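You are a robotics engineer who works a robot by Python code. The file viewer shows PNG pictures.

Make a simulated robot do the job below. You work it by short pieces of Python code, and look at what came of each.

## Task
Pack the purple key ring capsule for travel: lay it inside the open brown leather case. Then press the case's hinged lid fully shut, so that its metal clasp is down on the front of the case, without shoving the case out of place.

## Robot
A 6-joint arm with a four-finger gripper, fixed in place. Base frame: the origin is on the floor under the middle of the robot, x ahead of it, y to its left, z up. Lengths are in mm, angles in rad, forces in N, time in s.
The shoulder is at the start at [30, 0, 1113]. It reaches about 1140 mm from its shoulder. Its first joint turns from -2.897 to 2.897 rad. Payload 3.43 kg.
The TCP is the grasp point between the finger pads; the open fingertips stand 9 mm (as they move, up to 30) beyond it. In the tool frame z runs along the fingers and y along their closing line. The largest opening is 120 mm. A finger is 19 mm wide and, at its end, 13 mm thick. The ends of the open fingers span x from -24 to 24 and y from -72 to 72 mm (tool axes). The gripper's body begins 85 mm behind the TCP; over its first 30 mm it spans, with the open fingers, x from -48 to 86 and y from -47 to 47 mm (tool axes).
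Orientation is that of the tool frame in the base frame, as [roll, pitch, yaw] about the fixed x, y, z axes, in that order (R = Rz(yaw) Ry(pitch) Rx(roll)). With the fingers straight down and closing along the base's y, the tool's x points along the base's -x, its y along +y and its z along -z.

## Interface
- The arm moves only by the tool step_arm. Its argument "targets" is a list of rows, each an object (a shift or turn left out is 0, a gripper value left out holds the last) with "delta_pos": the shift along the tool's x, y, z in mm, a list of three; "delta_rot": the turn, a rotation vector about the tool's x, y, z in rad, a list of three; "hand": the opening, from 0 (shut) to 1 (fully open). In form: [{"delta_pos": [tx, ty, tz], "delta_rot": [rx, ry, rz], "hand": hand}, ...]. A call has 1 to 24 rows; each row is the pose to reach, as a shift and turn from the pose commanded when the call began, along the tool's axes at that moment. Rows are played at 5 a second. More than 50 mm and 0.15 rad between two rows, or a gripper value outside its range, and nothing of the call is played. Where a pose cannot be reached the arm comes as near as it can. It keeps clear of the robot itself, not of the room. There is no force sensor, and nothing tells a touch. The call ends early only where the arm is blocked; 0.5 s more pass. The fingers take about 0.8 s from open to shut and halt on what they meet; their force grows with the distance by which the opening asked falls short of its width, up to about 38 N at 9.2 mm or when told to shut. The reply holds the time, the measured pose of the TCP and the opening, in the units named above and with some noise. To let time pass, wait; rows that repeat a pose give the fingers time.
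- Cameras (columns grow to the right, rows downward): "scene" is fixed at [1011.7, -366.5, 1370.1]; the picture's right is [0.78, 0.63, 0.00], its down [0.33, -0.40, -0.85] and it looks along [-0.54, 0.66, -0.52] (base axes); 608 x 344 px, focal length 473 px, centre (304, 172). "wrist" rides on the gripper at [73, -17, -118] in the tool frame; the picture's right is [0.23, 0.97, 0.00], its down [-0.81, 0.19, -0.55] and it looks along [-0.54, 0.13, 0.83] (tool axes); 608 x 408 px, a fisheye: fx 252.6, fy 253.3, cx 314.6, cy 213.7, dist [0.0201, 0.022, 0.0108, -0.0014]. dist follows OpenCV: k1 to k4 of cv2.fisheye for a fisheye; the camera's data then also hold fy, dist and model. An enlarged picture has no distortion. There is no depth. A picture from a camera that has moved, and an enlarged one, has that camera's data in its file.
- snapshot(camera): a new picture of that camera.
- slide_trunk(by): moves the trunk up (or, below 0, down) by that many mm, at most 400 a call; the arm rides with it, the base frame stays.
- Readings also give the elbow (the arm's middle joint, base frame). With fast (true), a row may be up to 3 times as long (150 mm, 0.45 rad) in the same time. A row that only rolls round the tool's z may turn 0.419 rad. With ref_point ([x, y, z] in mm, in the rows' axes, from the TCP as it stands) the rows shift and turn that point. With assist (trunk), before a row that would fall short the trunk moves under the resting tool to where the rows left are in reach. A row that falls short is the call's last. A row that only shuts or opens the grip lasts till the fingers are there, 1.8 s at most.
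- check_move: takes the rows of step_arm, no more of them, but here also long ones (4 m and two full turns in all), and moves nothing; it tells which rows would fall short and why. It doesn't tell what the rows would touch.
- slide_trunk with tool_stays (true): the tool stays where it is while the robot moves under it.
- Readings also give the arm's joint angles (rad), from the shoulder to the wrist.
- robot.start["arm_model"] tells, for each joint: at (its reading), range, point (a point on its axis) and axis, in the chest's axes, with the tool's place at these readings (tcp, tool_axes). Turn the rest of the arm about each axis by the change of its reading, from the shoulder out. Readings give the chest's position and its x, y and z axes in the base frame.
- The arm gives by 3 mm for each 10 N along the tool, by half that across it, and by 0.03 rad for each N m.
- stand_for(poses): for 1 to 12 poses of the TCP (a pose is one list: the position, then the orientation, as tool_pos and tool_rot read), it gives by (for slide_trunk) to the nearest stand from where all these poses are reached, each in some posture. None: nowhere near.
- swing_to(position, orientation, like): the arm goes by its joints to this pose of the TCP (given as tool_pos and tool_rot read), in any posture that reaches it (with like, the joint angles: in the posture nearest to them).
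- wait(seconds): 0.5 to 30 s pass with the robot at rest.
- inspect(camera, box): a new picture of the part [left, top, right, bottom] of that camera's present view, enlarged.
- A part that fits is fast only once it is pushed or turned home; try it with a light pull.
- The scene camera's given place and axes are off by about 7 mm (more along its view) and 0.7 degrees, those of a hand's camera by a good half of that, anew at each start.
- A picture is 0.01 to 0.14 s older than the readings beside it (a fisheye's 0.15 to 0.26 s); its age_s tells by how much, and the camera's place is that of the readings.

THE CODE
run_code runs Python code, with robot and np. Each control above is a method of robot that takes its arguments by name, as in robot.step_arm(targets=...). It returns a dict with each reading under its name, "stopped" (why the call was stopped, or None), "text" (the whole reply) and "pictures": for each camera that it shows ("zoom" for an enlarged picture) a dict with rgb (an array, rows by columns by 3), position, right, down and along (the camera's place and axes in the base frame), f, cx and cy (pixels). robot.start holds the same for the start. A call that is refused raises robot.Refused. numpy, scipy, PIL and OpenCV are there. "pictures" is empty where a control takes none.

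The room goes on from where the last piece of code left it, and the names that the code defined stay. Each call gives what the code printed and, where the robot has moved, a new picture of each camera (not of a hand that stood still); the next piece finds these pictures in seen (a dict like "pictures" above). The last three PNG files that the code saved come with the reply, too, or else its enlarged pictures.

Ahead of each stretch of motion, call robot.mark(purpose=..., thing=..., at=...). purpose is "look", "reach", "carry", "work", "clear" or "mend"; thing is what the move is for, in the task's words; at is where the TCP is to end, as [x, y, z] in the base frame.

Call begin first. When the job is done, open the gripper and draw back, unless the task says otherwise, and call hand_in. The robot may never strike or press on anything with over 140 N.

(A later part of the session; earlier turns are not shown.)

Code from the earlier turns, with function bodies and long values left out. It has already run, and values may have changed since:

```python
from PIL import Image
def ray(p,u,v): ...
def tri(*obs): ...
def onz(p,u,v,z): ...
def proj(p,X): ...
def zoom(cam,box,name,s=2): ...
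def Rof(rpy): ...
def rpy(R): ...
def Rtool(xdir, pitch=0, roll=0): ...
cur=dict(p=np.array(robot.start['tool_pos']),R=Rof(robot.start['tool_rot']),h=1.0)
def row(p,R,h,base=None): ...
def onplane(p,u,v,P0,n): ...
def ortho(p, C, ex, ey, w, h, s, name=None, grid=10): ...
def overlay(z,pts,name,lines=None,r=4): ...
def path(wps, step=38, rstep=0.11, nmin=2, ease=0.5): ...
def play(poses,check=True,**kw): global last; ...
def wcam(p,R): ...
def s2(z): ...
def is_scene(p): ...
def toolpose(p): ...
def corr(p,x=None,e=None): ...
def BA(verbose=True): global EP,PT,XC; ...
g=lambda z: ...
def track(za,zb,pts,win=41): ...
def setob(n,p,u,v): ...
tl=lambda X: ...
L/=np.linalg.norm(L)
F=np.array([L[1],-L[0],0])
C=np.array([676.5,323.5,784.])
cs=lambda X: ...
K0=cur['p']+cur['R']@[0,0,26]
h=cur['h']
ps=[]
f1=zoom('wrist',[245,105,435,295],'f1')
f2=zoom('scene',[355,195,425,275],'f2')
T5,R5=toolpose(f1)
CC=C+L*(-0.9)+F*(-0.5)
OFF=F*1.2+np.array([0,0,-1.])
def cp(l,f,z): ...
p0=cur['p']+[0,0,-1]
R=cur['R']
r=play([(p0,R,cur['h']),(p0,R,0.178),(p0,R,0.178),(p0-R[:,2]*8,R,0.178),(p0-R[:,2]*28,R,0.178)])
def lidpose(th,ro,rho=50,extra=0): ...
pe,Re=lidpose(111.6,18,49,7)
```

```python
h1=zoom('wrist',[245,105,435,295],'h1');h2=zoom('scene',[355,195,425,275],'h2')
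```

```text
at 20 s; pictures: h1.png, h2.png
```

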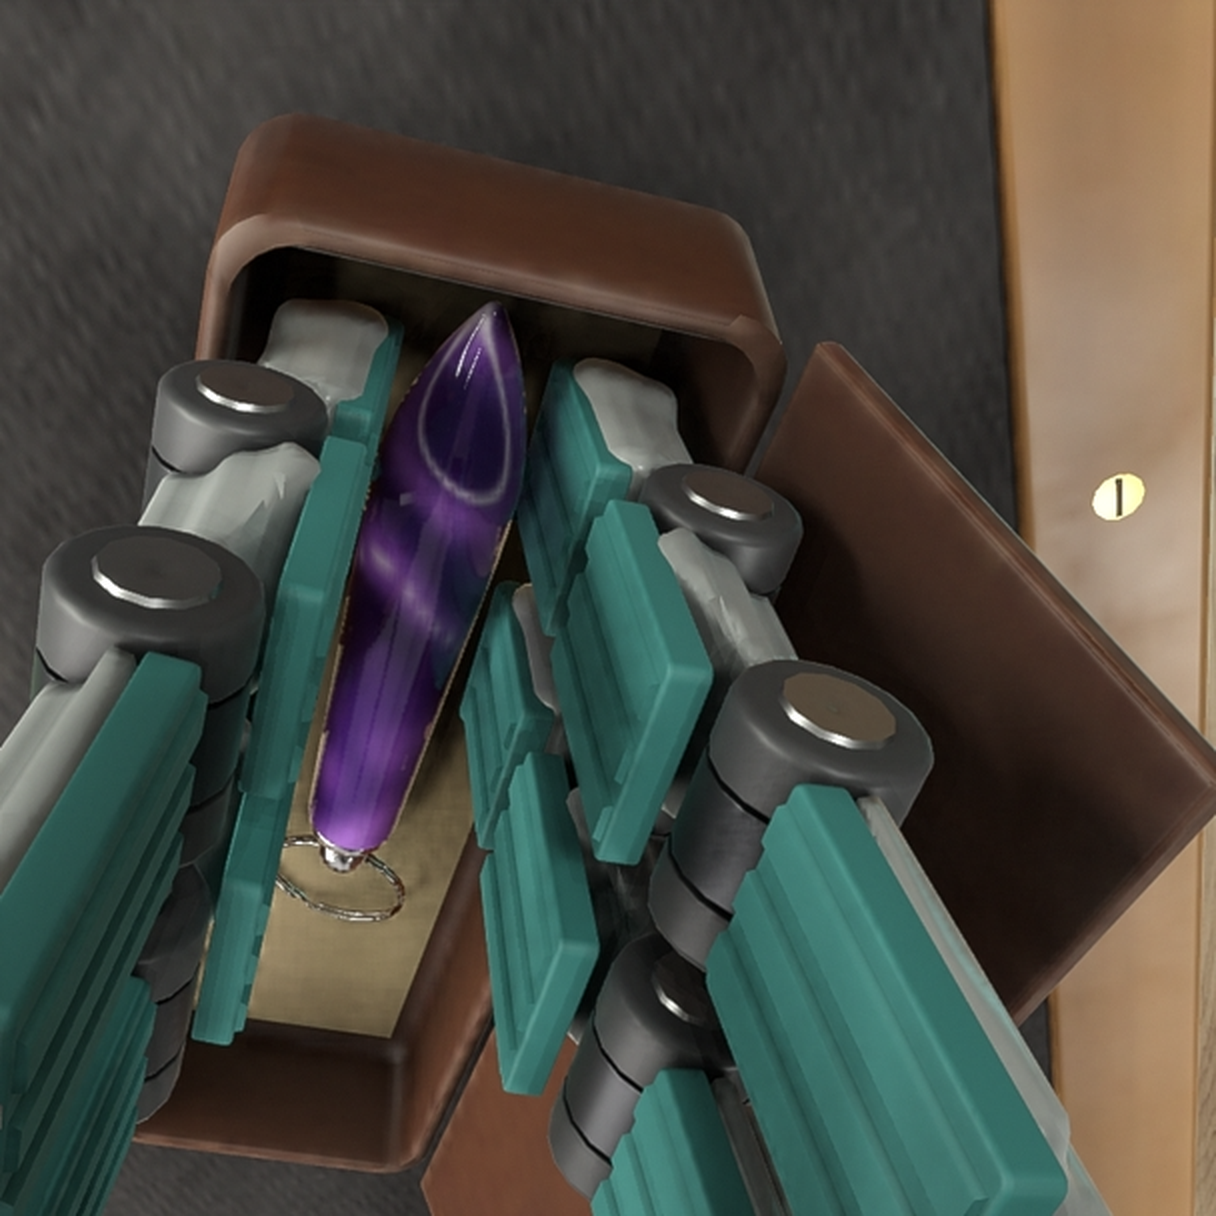

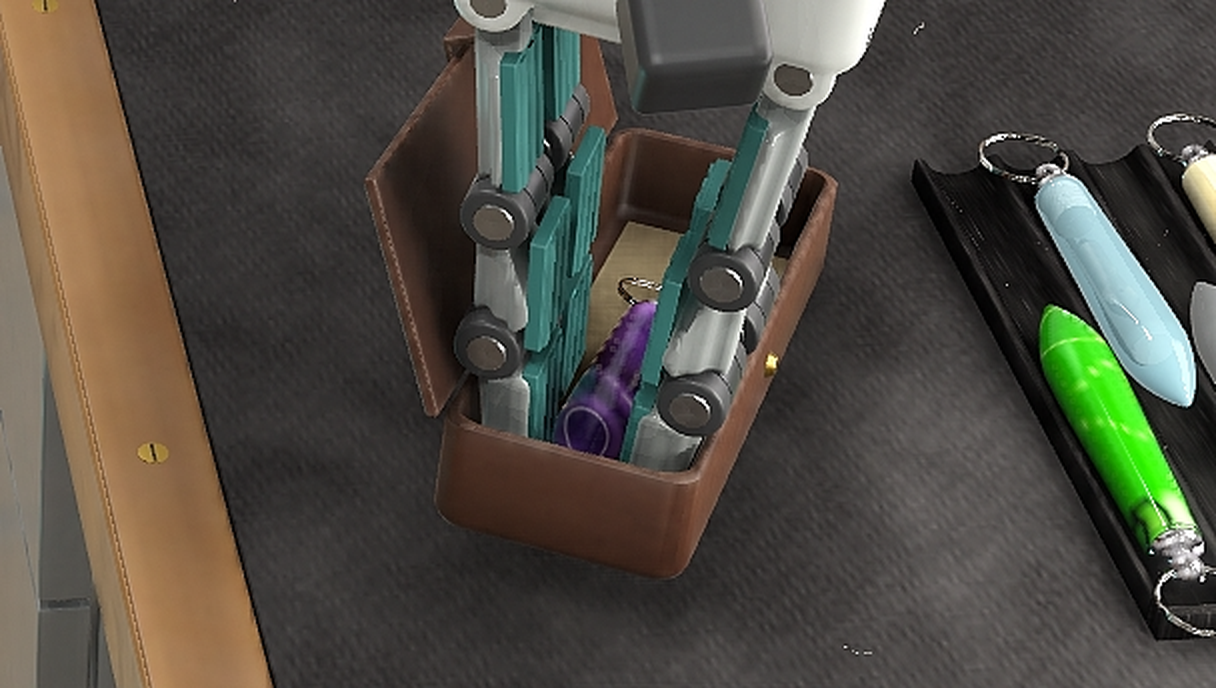

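```python
box=(250,270,750,900)
im=np.hstack([f1['rgb'][box[1]:box[3],box[0]:box[2]],h1['rgb'][box[1]:box[3],box[0]:box[2]]])
im=(255*(im/255.)**0.7).astype(np.uint8)
Image.fromarray(im).resize((2000,1260),Image.LANCZOS).save('cmp.png')
h3=zoom('wrist',[268,125,372,229],'h3')
h4=zoom('scene',[368,222,412,266],'h4')
im=(255*(h3['rgb']/255.)**0.6).astype(np.uint8);Image.fromarray(im).save('h3.png')
```

```text
at 20 s; pictures: cmp.png, h4.png, h3.png
```

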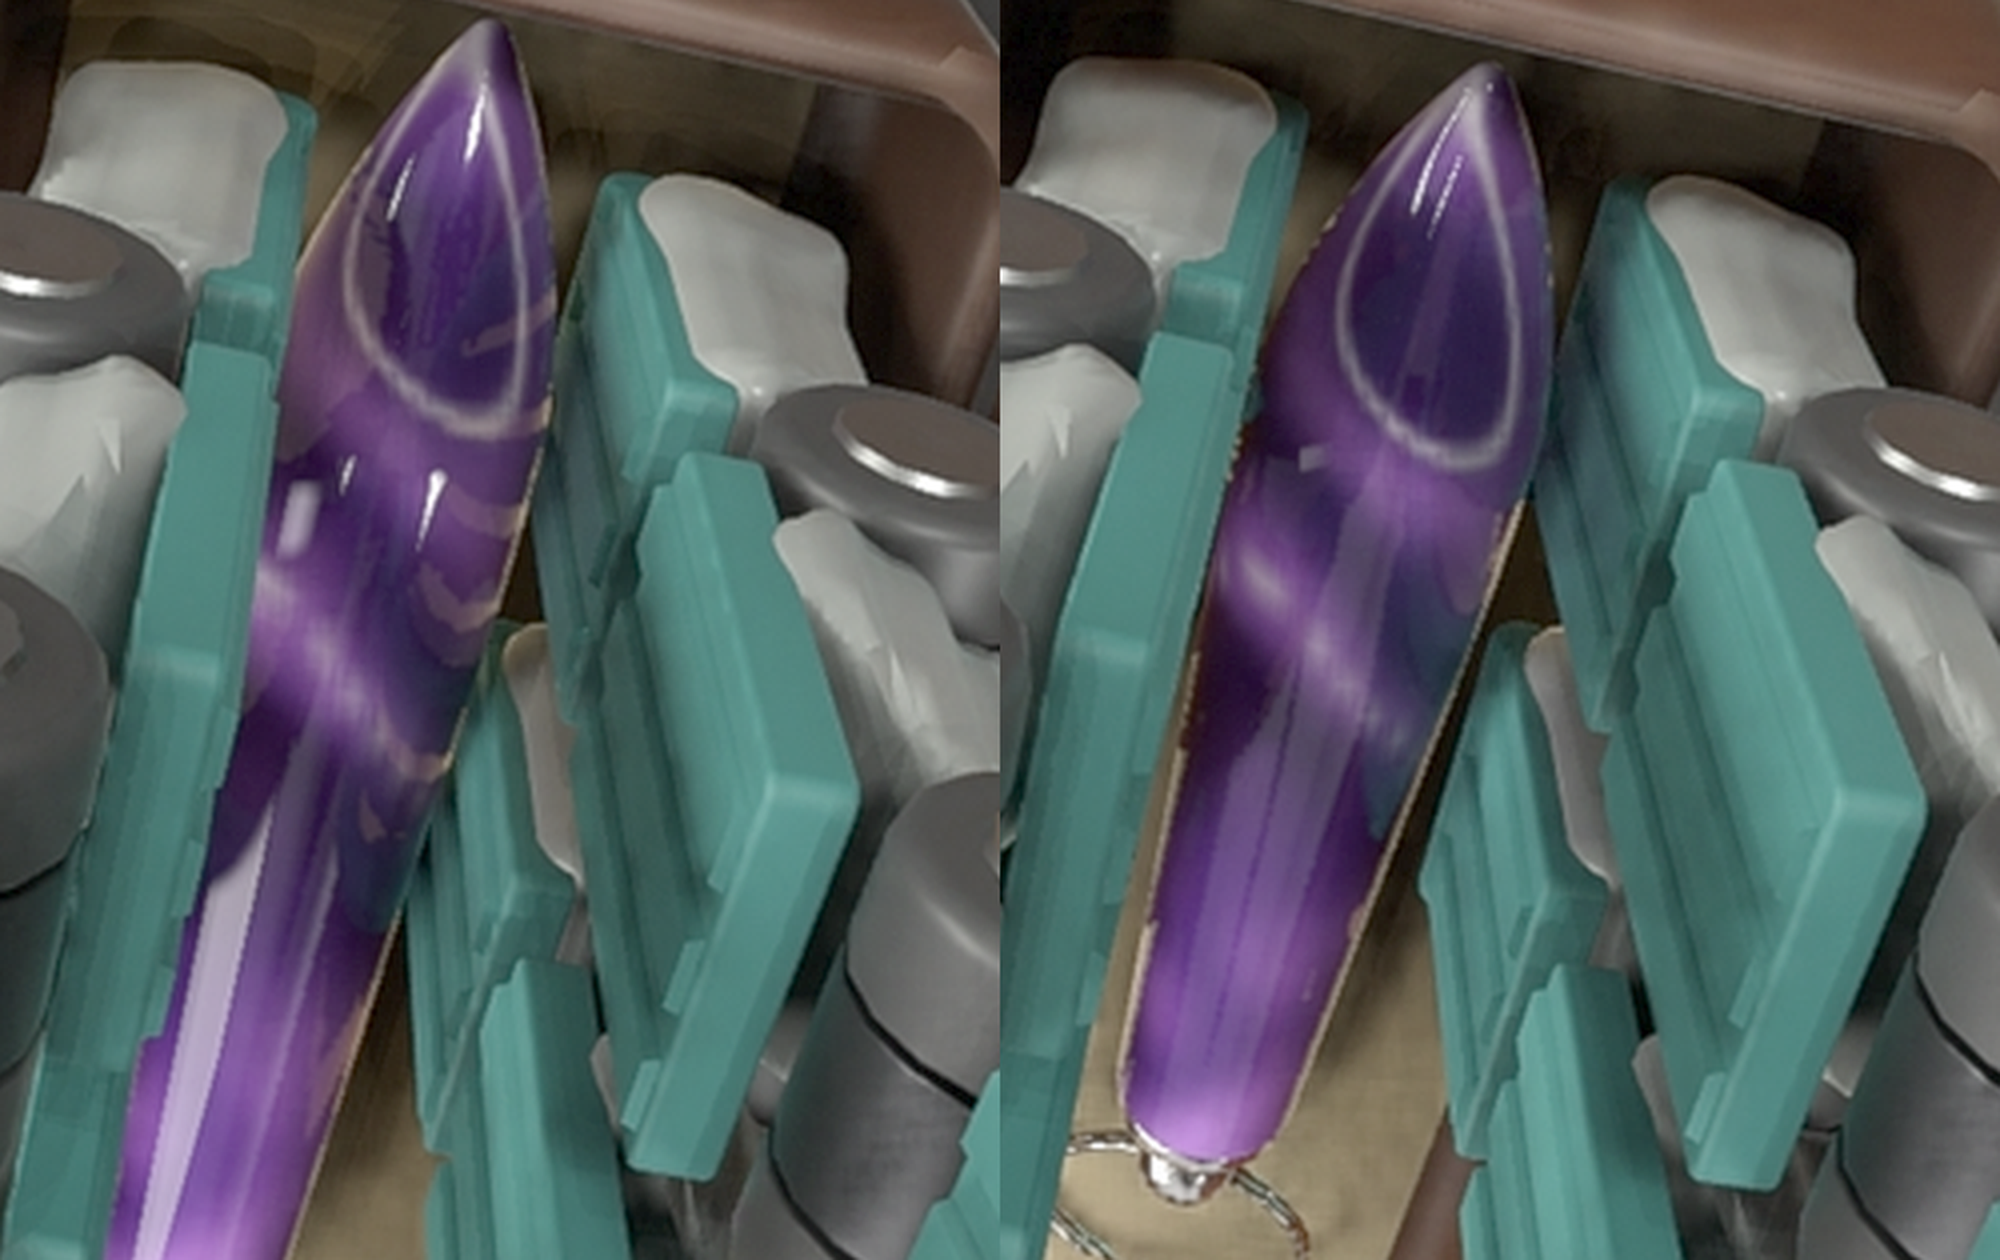

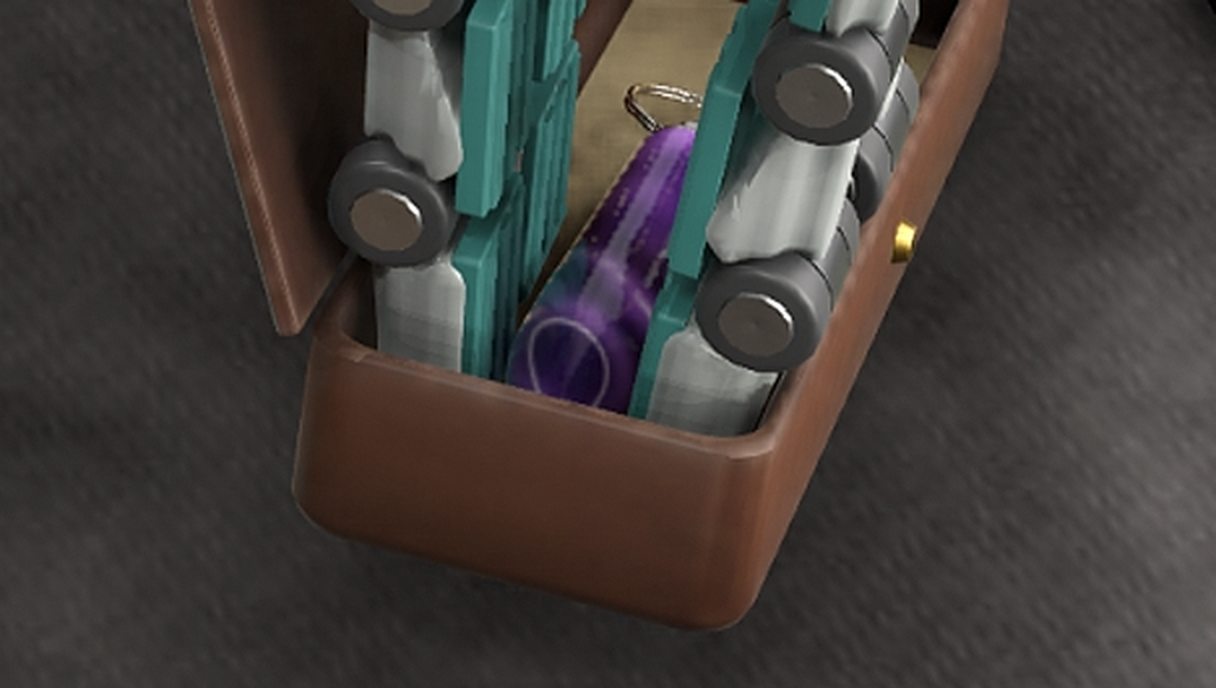

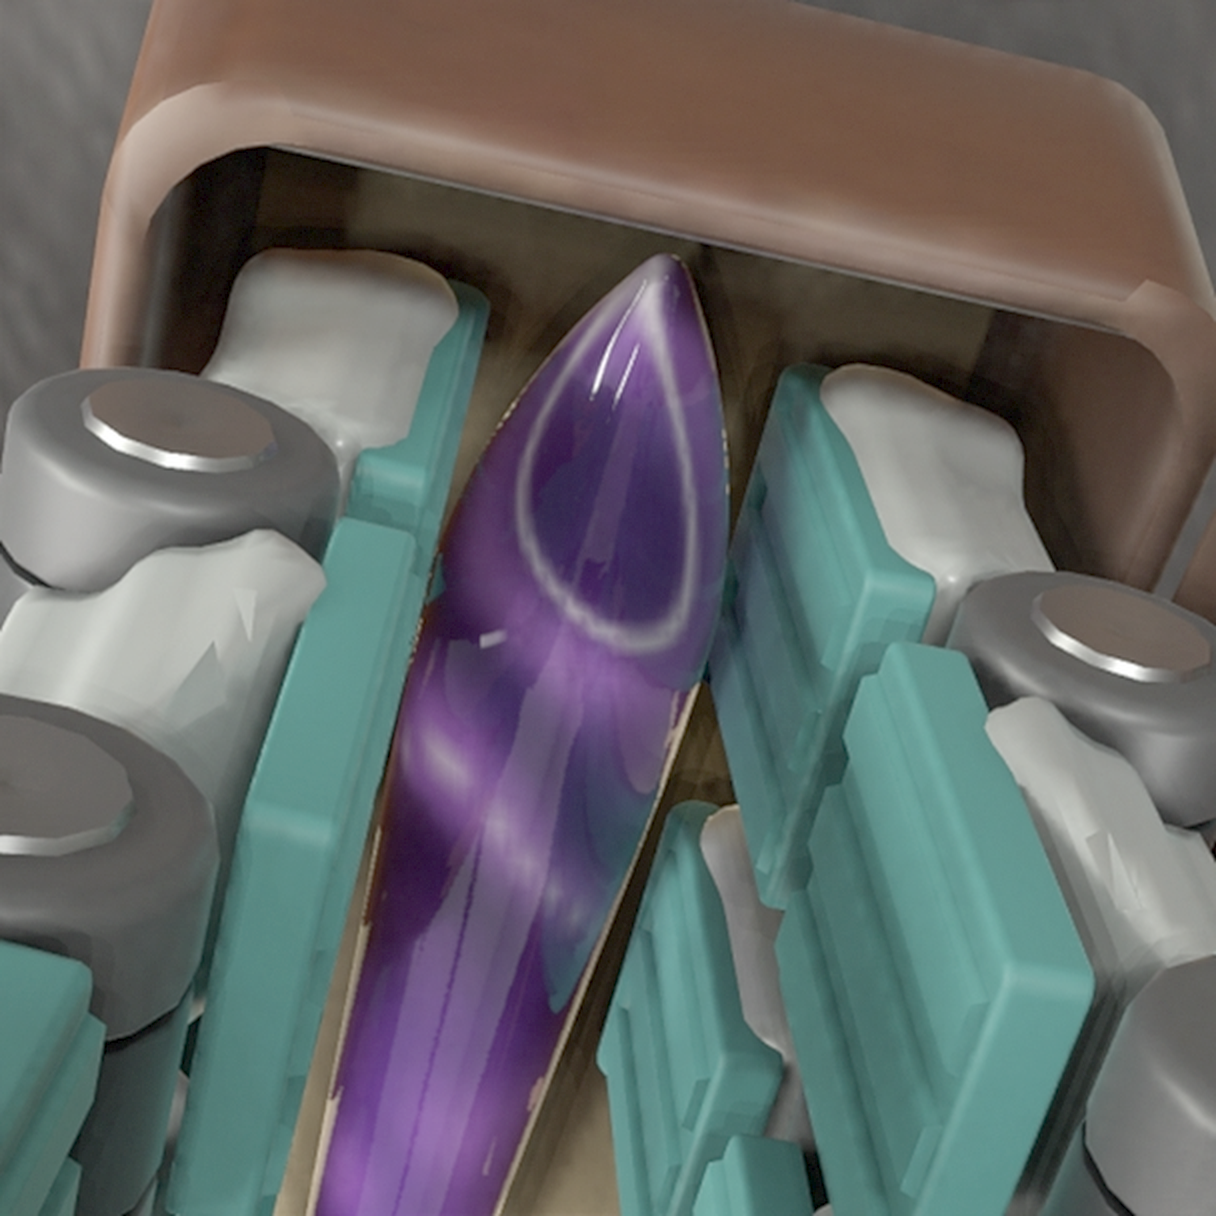

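```python
R=cur['R'];up=-R[:,2]
robot.mark(purpose='mend',thing='brown leather case',at=(p0+up*13).round().tolist())
r=play([(p0+up*20,R,0.178),(p0+up*11,R,0.178),(p0+up*5,R,0.178),(p0+up*2.5,R,0.178),(p0+up*2.5,R,0.142),(p0+up*7+F*0.5,R,0.142),(p0+up*13+F*1.0,R,0.142)])
i1=zoom('wrist',[245,105,435,295],'i1');i2=zoom('scene',[355,195,425,275],'i2')
```

```text
t: 22.0
tool_pos: [691.3, 280.7, 809.5]
tool_rot: [3.109, -0.002, -1.292]
grip_width: 17.0
joint angles: [-0.4, 1.018, 0.0, 2.372, 0.002, 1.599, -1.449]
elbow: [356.4, 140.6, 1331.1]
joints allow a turn about the tool's z of: [4.363, -1.571]
trunk travel left (down, up): [-100.0, 440.0]
chest position: [4.3, 1.9, 1112.0]
chest axes: [[1.0, 0.0, -0.0037], [0.0, 1.0, -0.002], [0.0037, 0.002, 1.0]]
rows 7 pos err [-0.8  0.6  2.5] rot err [ 0.0023  0.002  -0.0003]
at 22 s; pictures: scene, wrist, i1.png, i2.png
```

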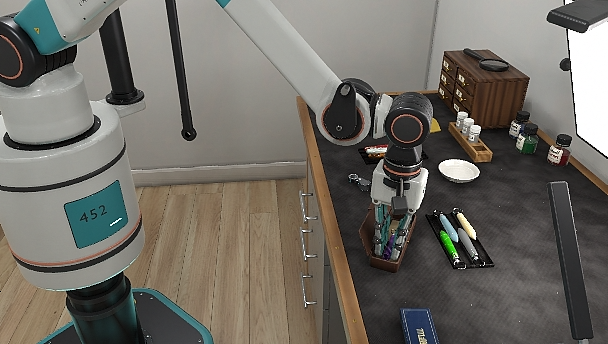

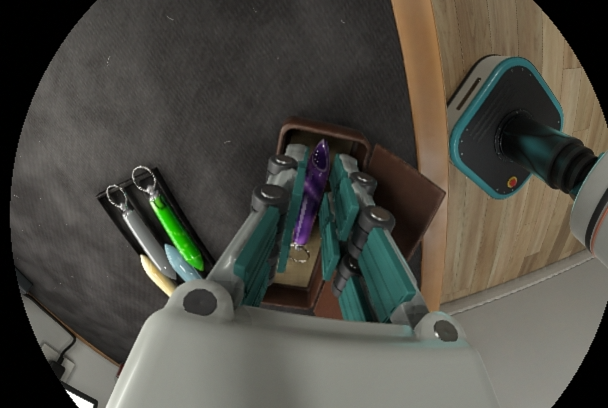

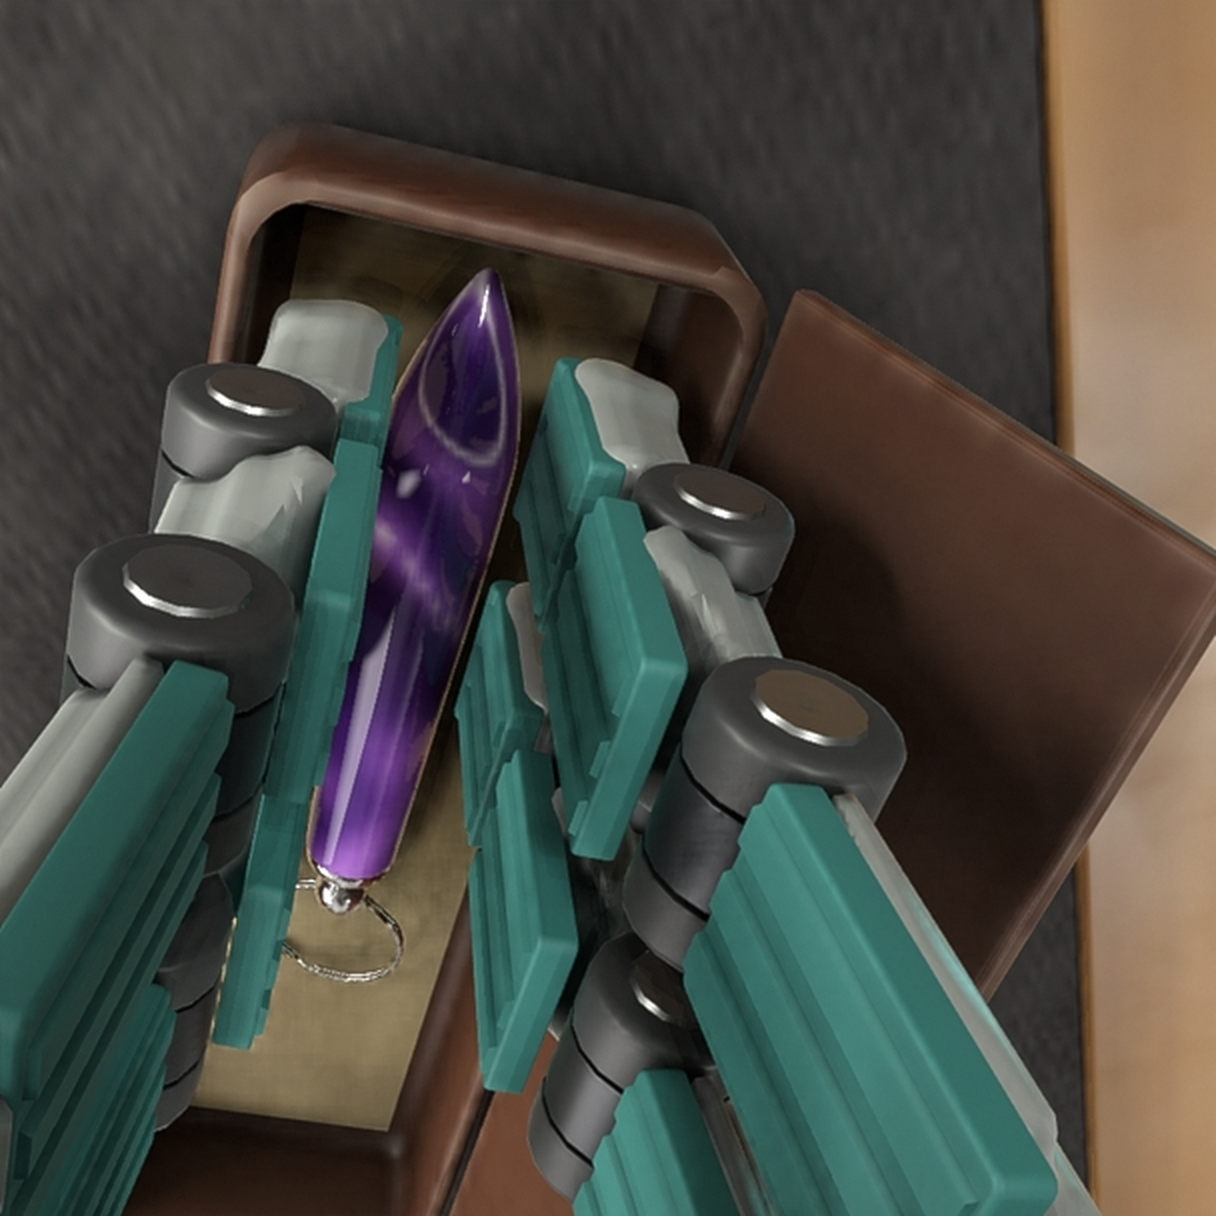

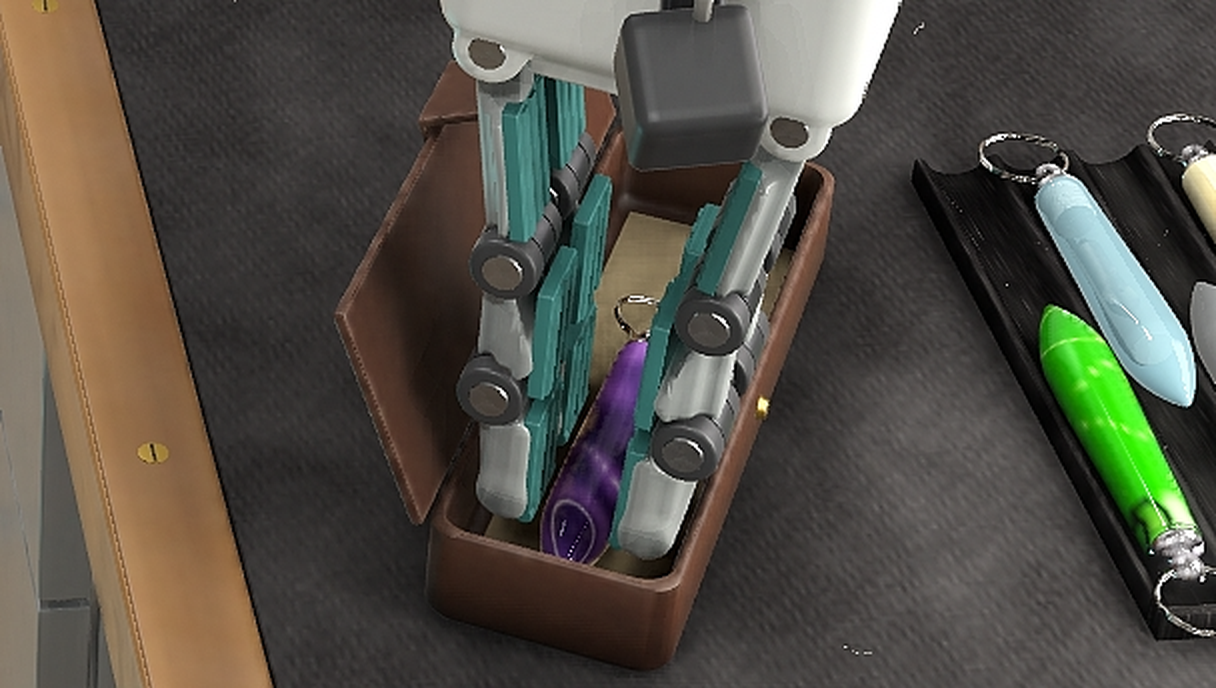

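```python
pe,Re=lidpose(113.5,18,49,8);print(cs(pe))
robot.mark(purpose='reach',thing="case's hinged lid",at=pe.round().tolist())
ps=path([(cp(-46,1,836),Rtool(-L,0,0),0.142),(cp(-46,-12,864),Rtool(-L,0,4),0.08),(cp(-44,-48,878),Rtool(-L,0,10),0.0),(cp(-27,-83,865),Rtool(-L,0,16),0.0),(pe,Re,0.0)],step=20,ease=0.5)
hs=[0.142,0.142]+[0.0]*(len(ps)-2)
ps=[(p,R,h) for (p,R,_),h in zip(ps,hs)]
for q in ps: print(cs(q[0]),q[2],end=' | ')
r=play(ps)
j1=zoom('wrist',[150,105,400,330],'j1');j2=zoom('scene',[350,190,425,275],'j2')
```

```text
[ -0.9 -77.6 836.3]
[-46.2   2.8 818.6] 0.142 | [-46.9   1.8 834. ] 0.142 | [-47.1  -4.  852.9] 0.0 | [-47.  -16.9 867.1] 0.0 | [-46.5 -38.8 876. ] 0.0 | [-40.1 -61.1 875.1] 0.0 | [-30.3 -80.3 867.1] 0.0 | [-22.5 -82.3 857.5] 0.0 | [-11.  -80.2 846.1] 0.0 | [ -0.9 -77.6 836.3] 0.0 | t: 24.3
tool_pos: [601.4, 299.0, 838.2]
tool_rot: [-2.827, -0.001, -1.295]
grip_width: 0.0
joint angles: [-0.511, 0.77, 0.0, 2.658, -0.077, 1.264, -1.323]
elbow: [281.8, 138.6, 1415.5]
joints allow a turn about the tool's z of: [4.189, -1.571]
trunk travel left (down, up): [-100.0, 440.0]
chest position: [3.0, 2.2, 1111.5]
chest axes: [[1.0, -0.0001, -0.0031], [0.0001, 1.0, -0.0023], [0.0031, 0.0023, 1.0]]
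rows 10 pos err [-0.7 -2.3  1.9] rot err [0.0004 0.0018 0.0022]
at 24 s; pictures: scene, wrist, j1.png, j2.png
```

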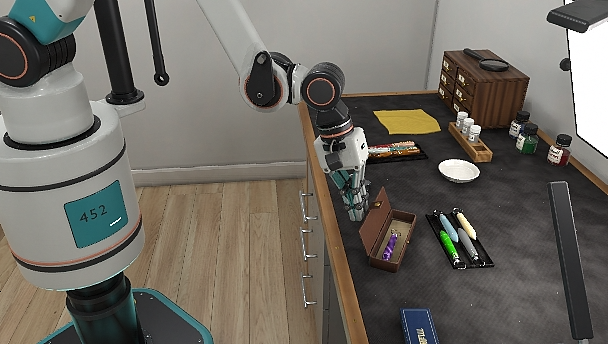

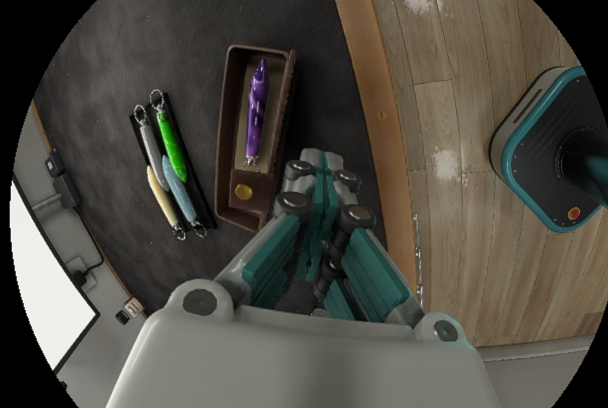

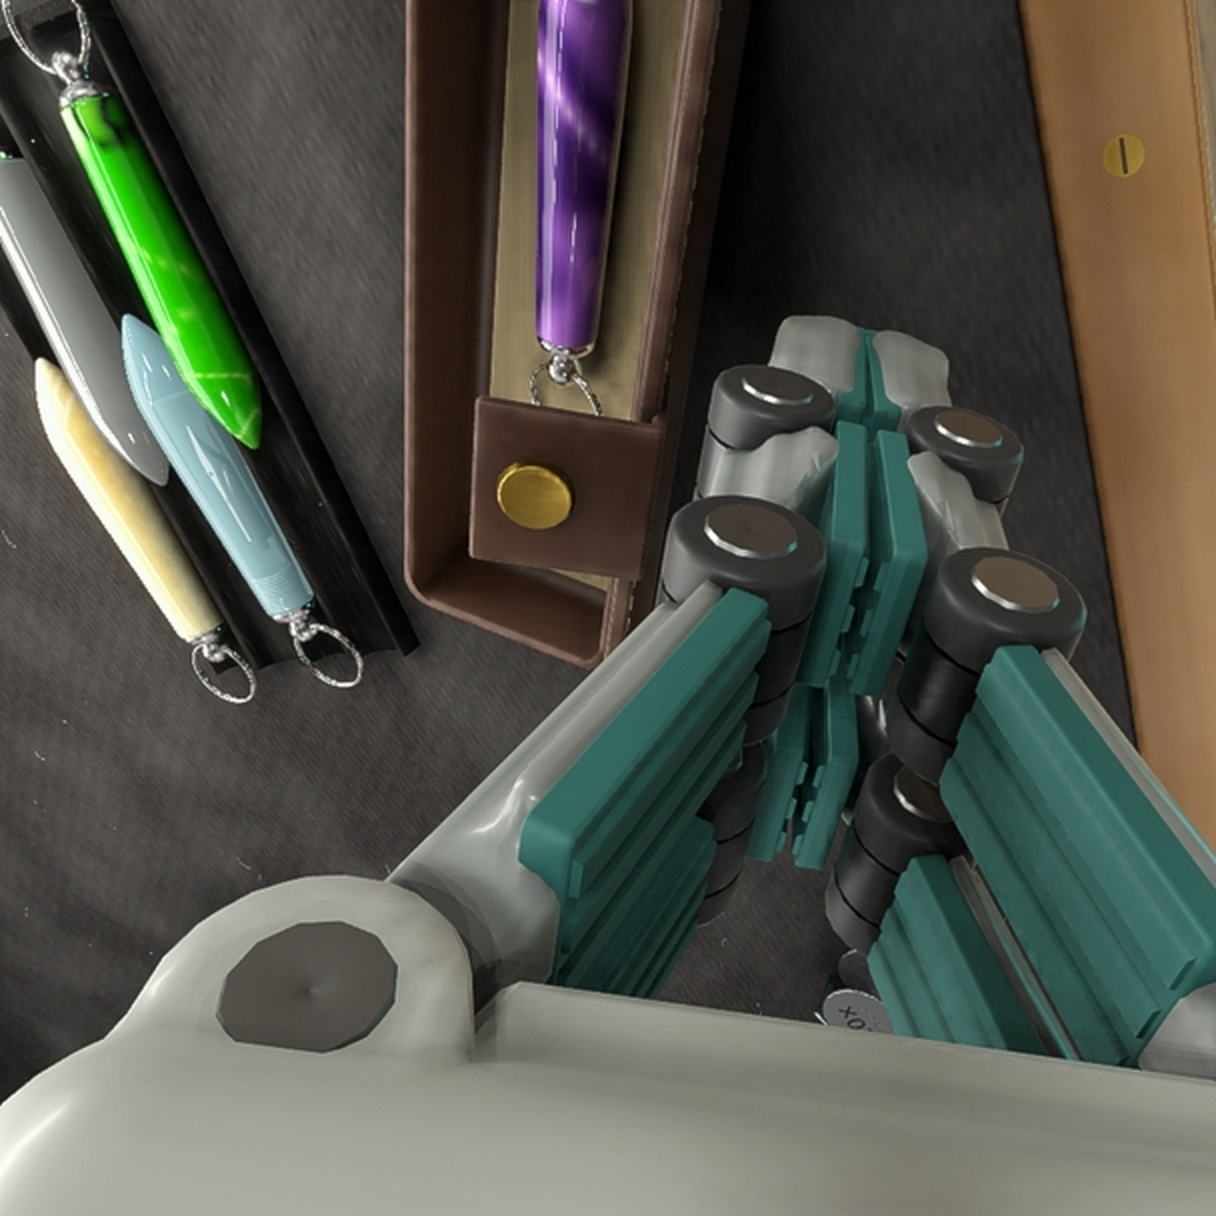

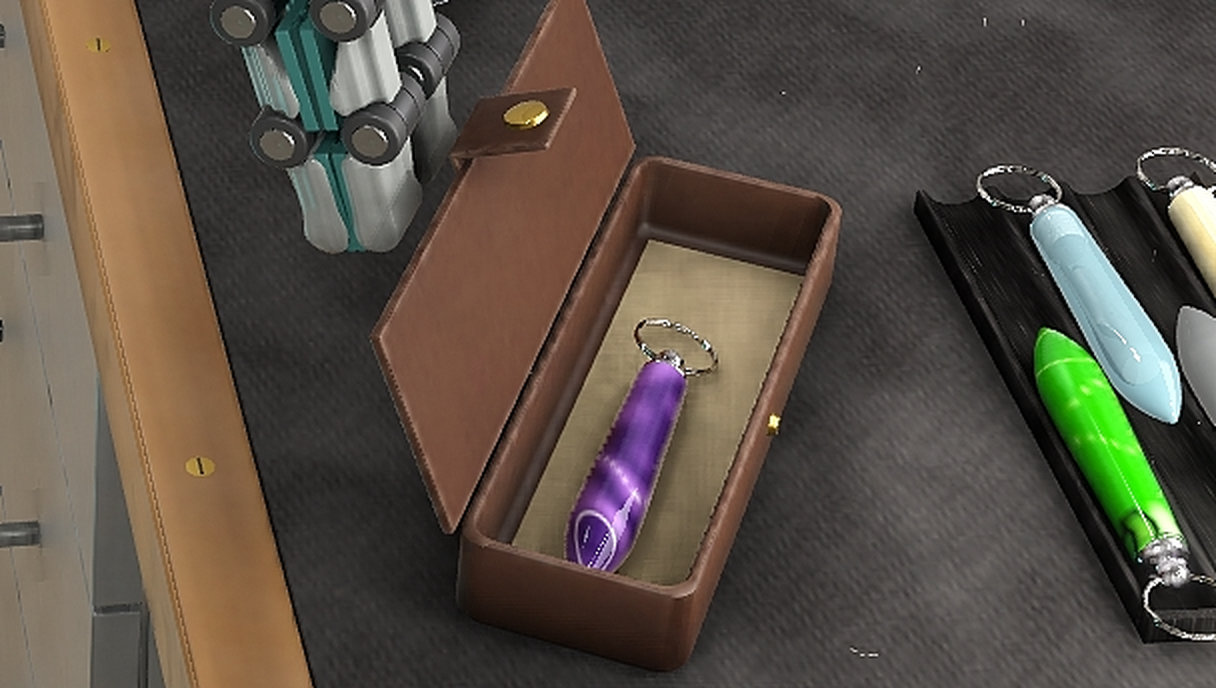

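```python
ps=[lidpose(th,ro,rho)+(0.0,) for th,ro,rho in [(115,18,48.5),(106,17,48.5),(96,15,48.5),(86,13,49),(76,11,49),(66,9,49.5)]]
robot.mark(purpose='work',thing="case's hinged lid",at=ps[-1][0].round().tolist())
r=play(ps)
k2=zoom('scene',[350,190,425,275],'k2');k3=zoom('wrist',[200,40,400,280],'k3')
```

```text
t: 25.9
tool_pos: [647.2, 313.0, 851.4]
tool_rot: [-2.977, -0.003, -1.291]
grip_width: 0.0
joint angles: [-0.482, 0.833, 0.0, 2.457, -0.037, 1.41, -1.365]
elbow: [303.9, 142.1, 1393.1]
joints allow a turn about the tool's z of: [4.363, -1.571]
trunk travel left (down, up): [-100.0, 440.0]
chest position: [3.2, 2.1, 1111.5]
chest axes: [[1.0, 0.0, -0.0033], [0.0, 1.0, -0.0021], [0.0033, 0.0021, 1.0]]
rows 6 pos err [-2.9 -2.   0.3] rot err [ 0.0075  0.0027 -0.0018]
at 26 s; pictures: scene, wrist, k2.png, k3.png
```

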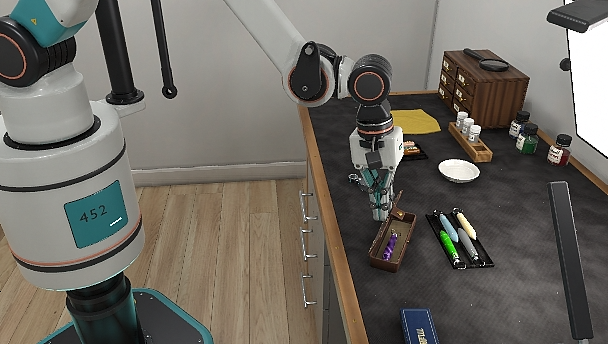

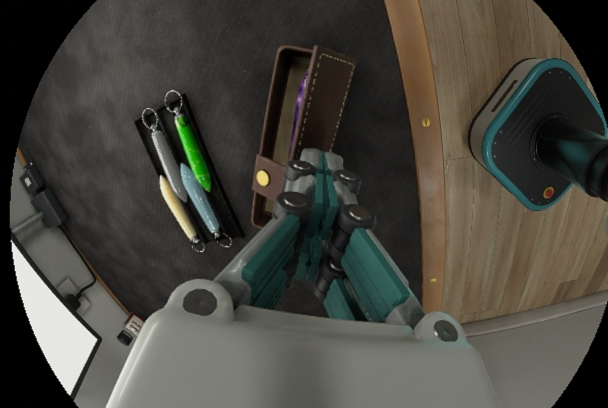

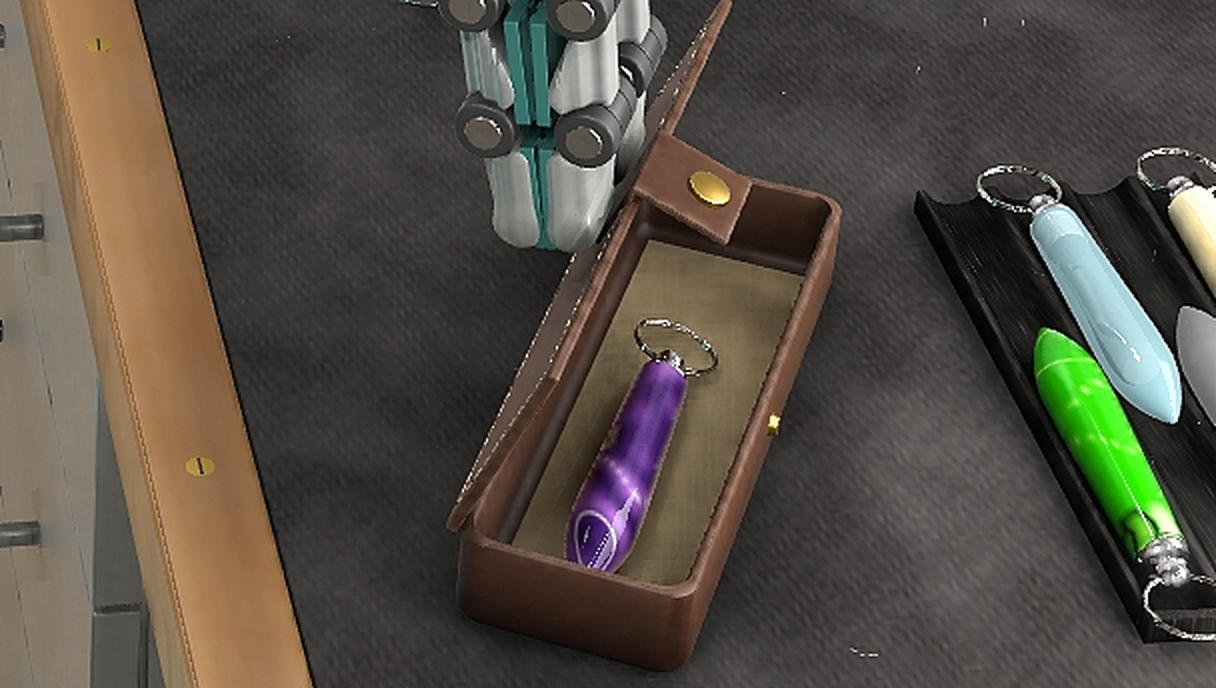

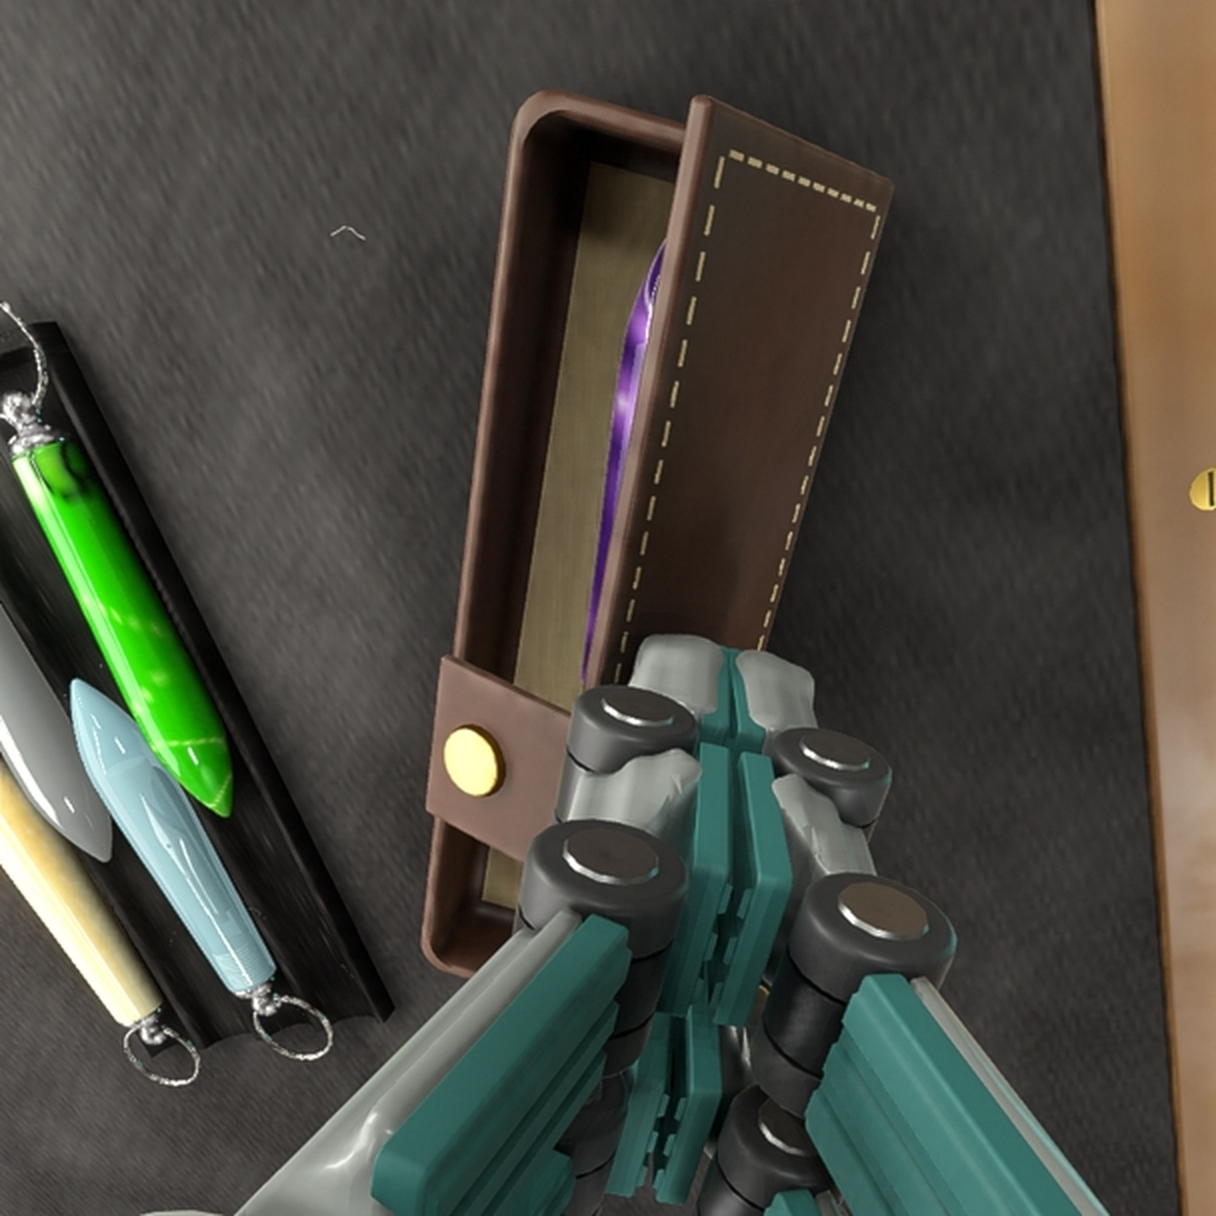

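```python
ps=[]
for th,ro,rho,ex in [(56,7,49.5,0),(45,5,50,0),(34,3,50.5,0),(23,1.5,51,0),(13,0,51,0),(5,0,51,0),(0,0,51,0),(0,0,51,-2.5)]:
    p,R=lidpose(th,ro,rho,ex);ps.append((p+F*1.0+L*0.7,R,0.0))
print([cs(q[0]).tolist() for q in ps])
robot.mark(purpose='work',thing="case's hinged lid",at=ps[-1][0].round().tolist())
r=play(ps)
m2=zoom('scene',[360,205,425,275],'m2');m3=zoom('wrist',[220,30,420,260],'m3')
```

```text
[[-0.2, -17.5, 849.1], [-0.2, -7.7, 845.5], [-0.2, 1.3, 840.1], [-0.2, 8.9, 833.1], [-0.2, 14.2, 825.5], [-0.2, 17.0, 818.7], [-0.2, 18.2, 814.3], [-0.2, 18.2, 811.8]]
t: 27.7
tool_pos: [692.4, 327.3, 815.6]
tool_rot: [-3.139, -0.002, -1.291]
grip_width: 0.0
joint angles: [-0.459, 1.03, 0.0, 2.33, -0.003, 1.567, -1.389]
elbow: [351.0, 160.7, 1328.4]
joints allow a turn about the tool's z of: [4.363, -1.571]
trunk travel left (down, up): [-100.0, 440.0]
chest position: [2.7, 1.9, 1111.7]
chest axes: [[1.0, 0.0001, -0.0028], [-0.0001, 1.0, -0.002], [0.0028, 0.002, 1.0]]
rows 8 pos err [-1.7 -1.   3.8] rot err [ 0.0026  0.002  -0.0014]
at 28 s; pictures: scene, wrist, m2.png, m3.png
```

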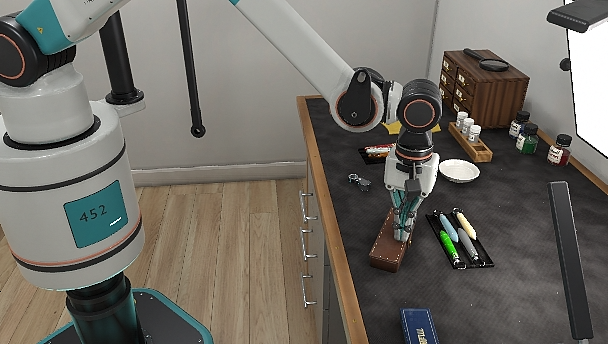

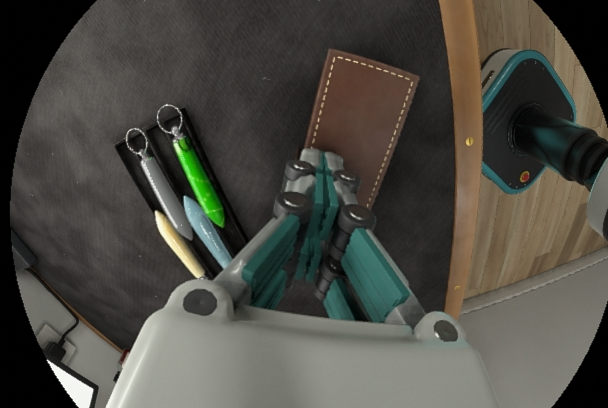

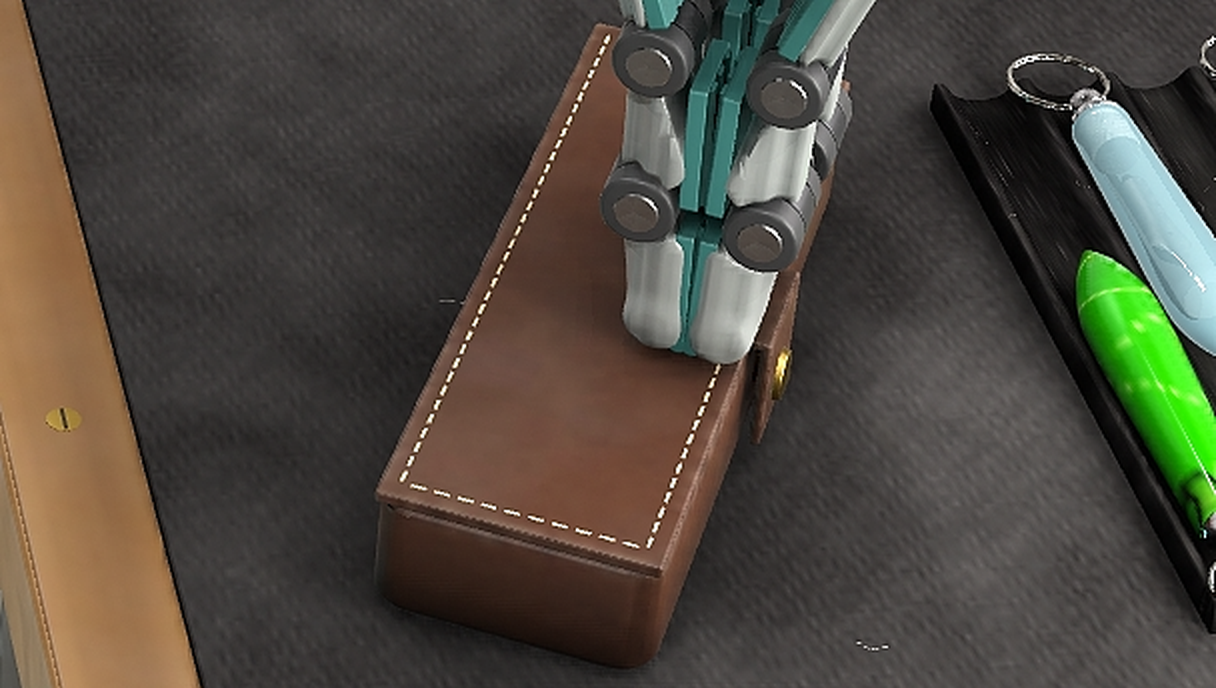

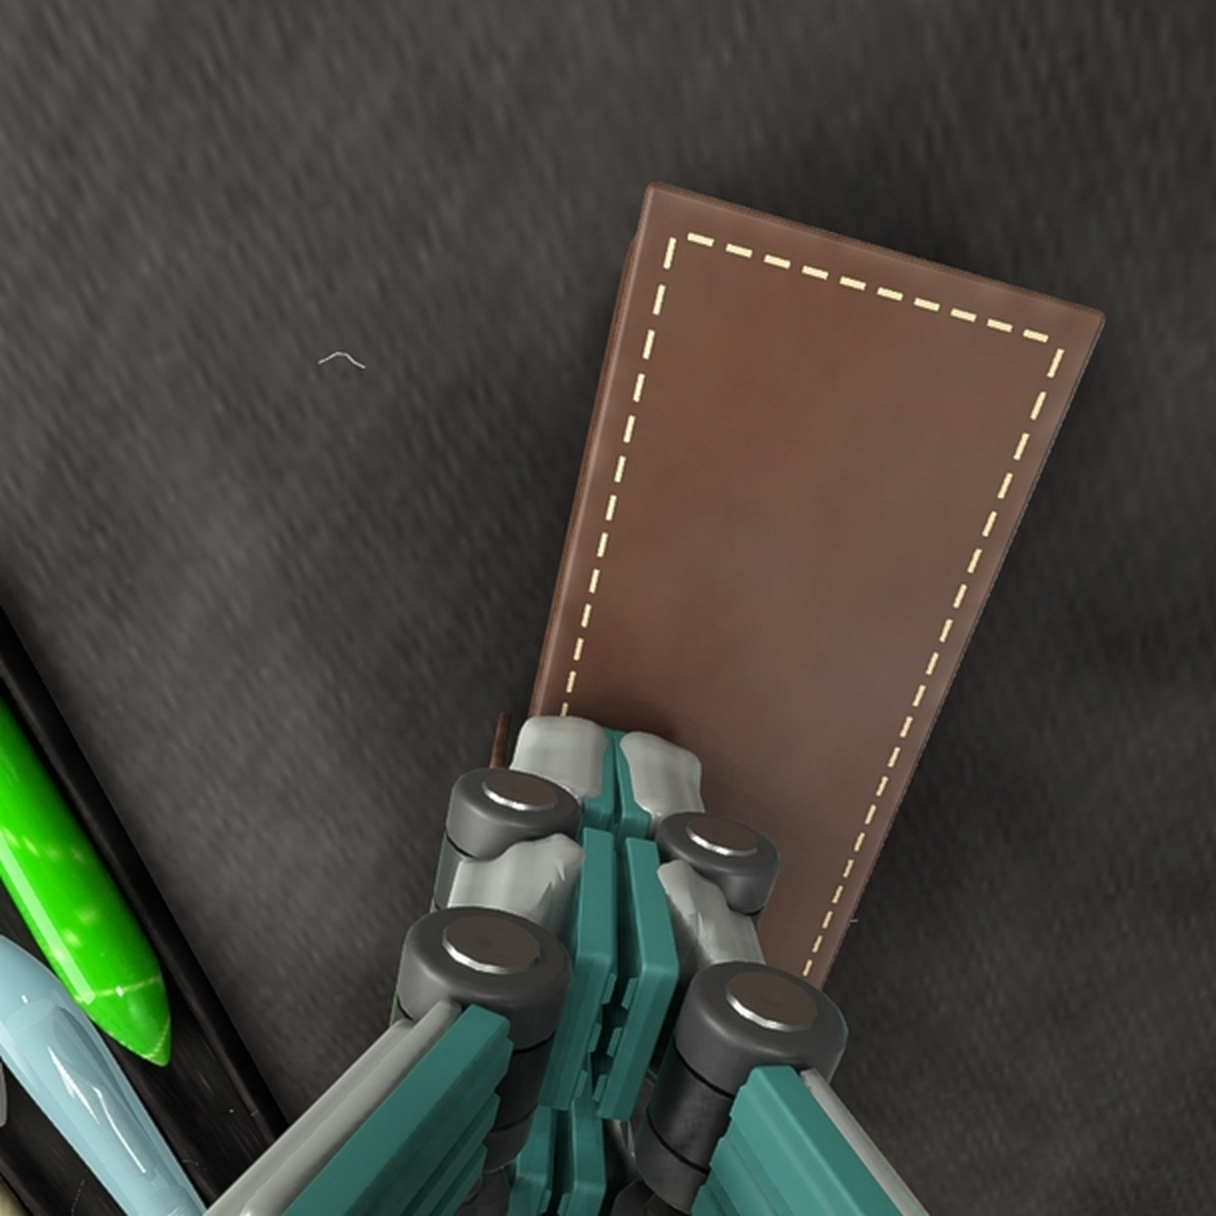

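```python
n1=zoom('scene',[364,232,412,276],'n1')
p=cur['p'].copy()
robot.mark(purpose='work',thing="case's hinged lid",at=(p-[0,0,4]).round().tolist())
r=play([(p-[0,0,2.5],cur['R'],0.0),(p-[0,0,4.5],cur['R'],0.0)])
n2=zoom('scene',[364,232,412,276],'n2')
```

```text
t: 28.3
tool_pos: [692.4, 327.3, 815.4]
tool_rot: [-3.139, -0.002, -1.291]
grip_width: 0.0
joint angles: [-0.459, 1.033, 0.0, 2.33, -0.003, 1.567, -1.389]
elbow: [349.3, 159.4, 1325.3]
joints allow a turn about the tool's z of: [4.363, -1.571]
trunk travel left (down, up): [-100.0, 440.0]
chest position: [2.1, 1.0, 1113.5]
chest axes: [[1.0, -0.0001, -0.0018], [0.0001, 1.0, -0.0015], [0.0018, 0.0015, 1.0]]
rows 2 pos err [-1.7 -1.   8.1] rot err [ 0.0026  0.002  -0.0014]
at 28 s; pictures: scene, wrist, n1.png, n2.png
```

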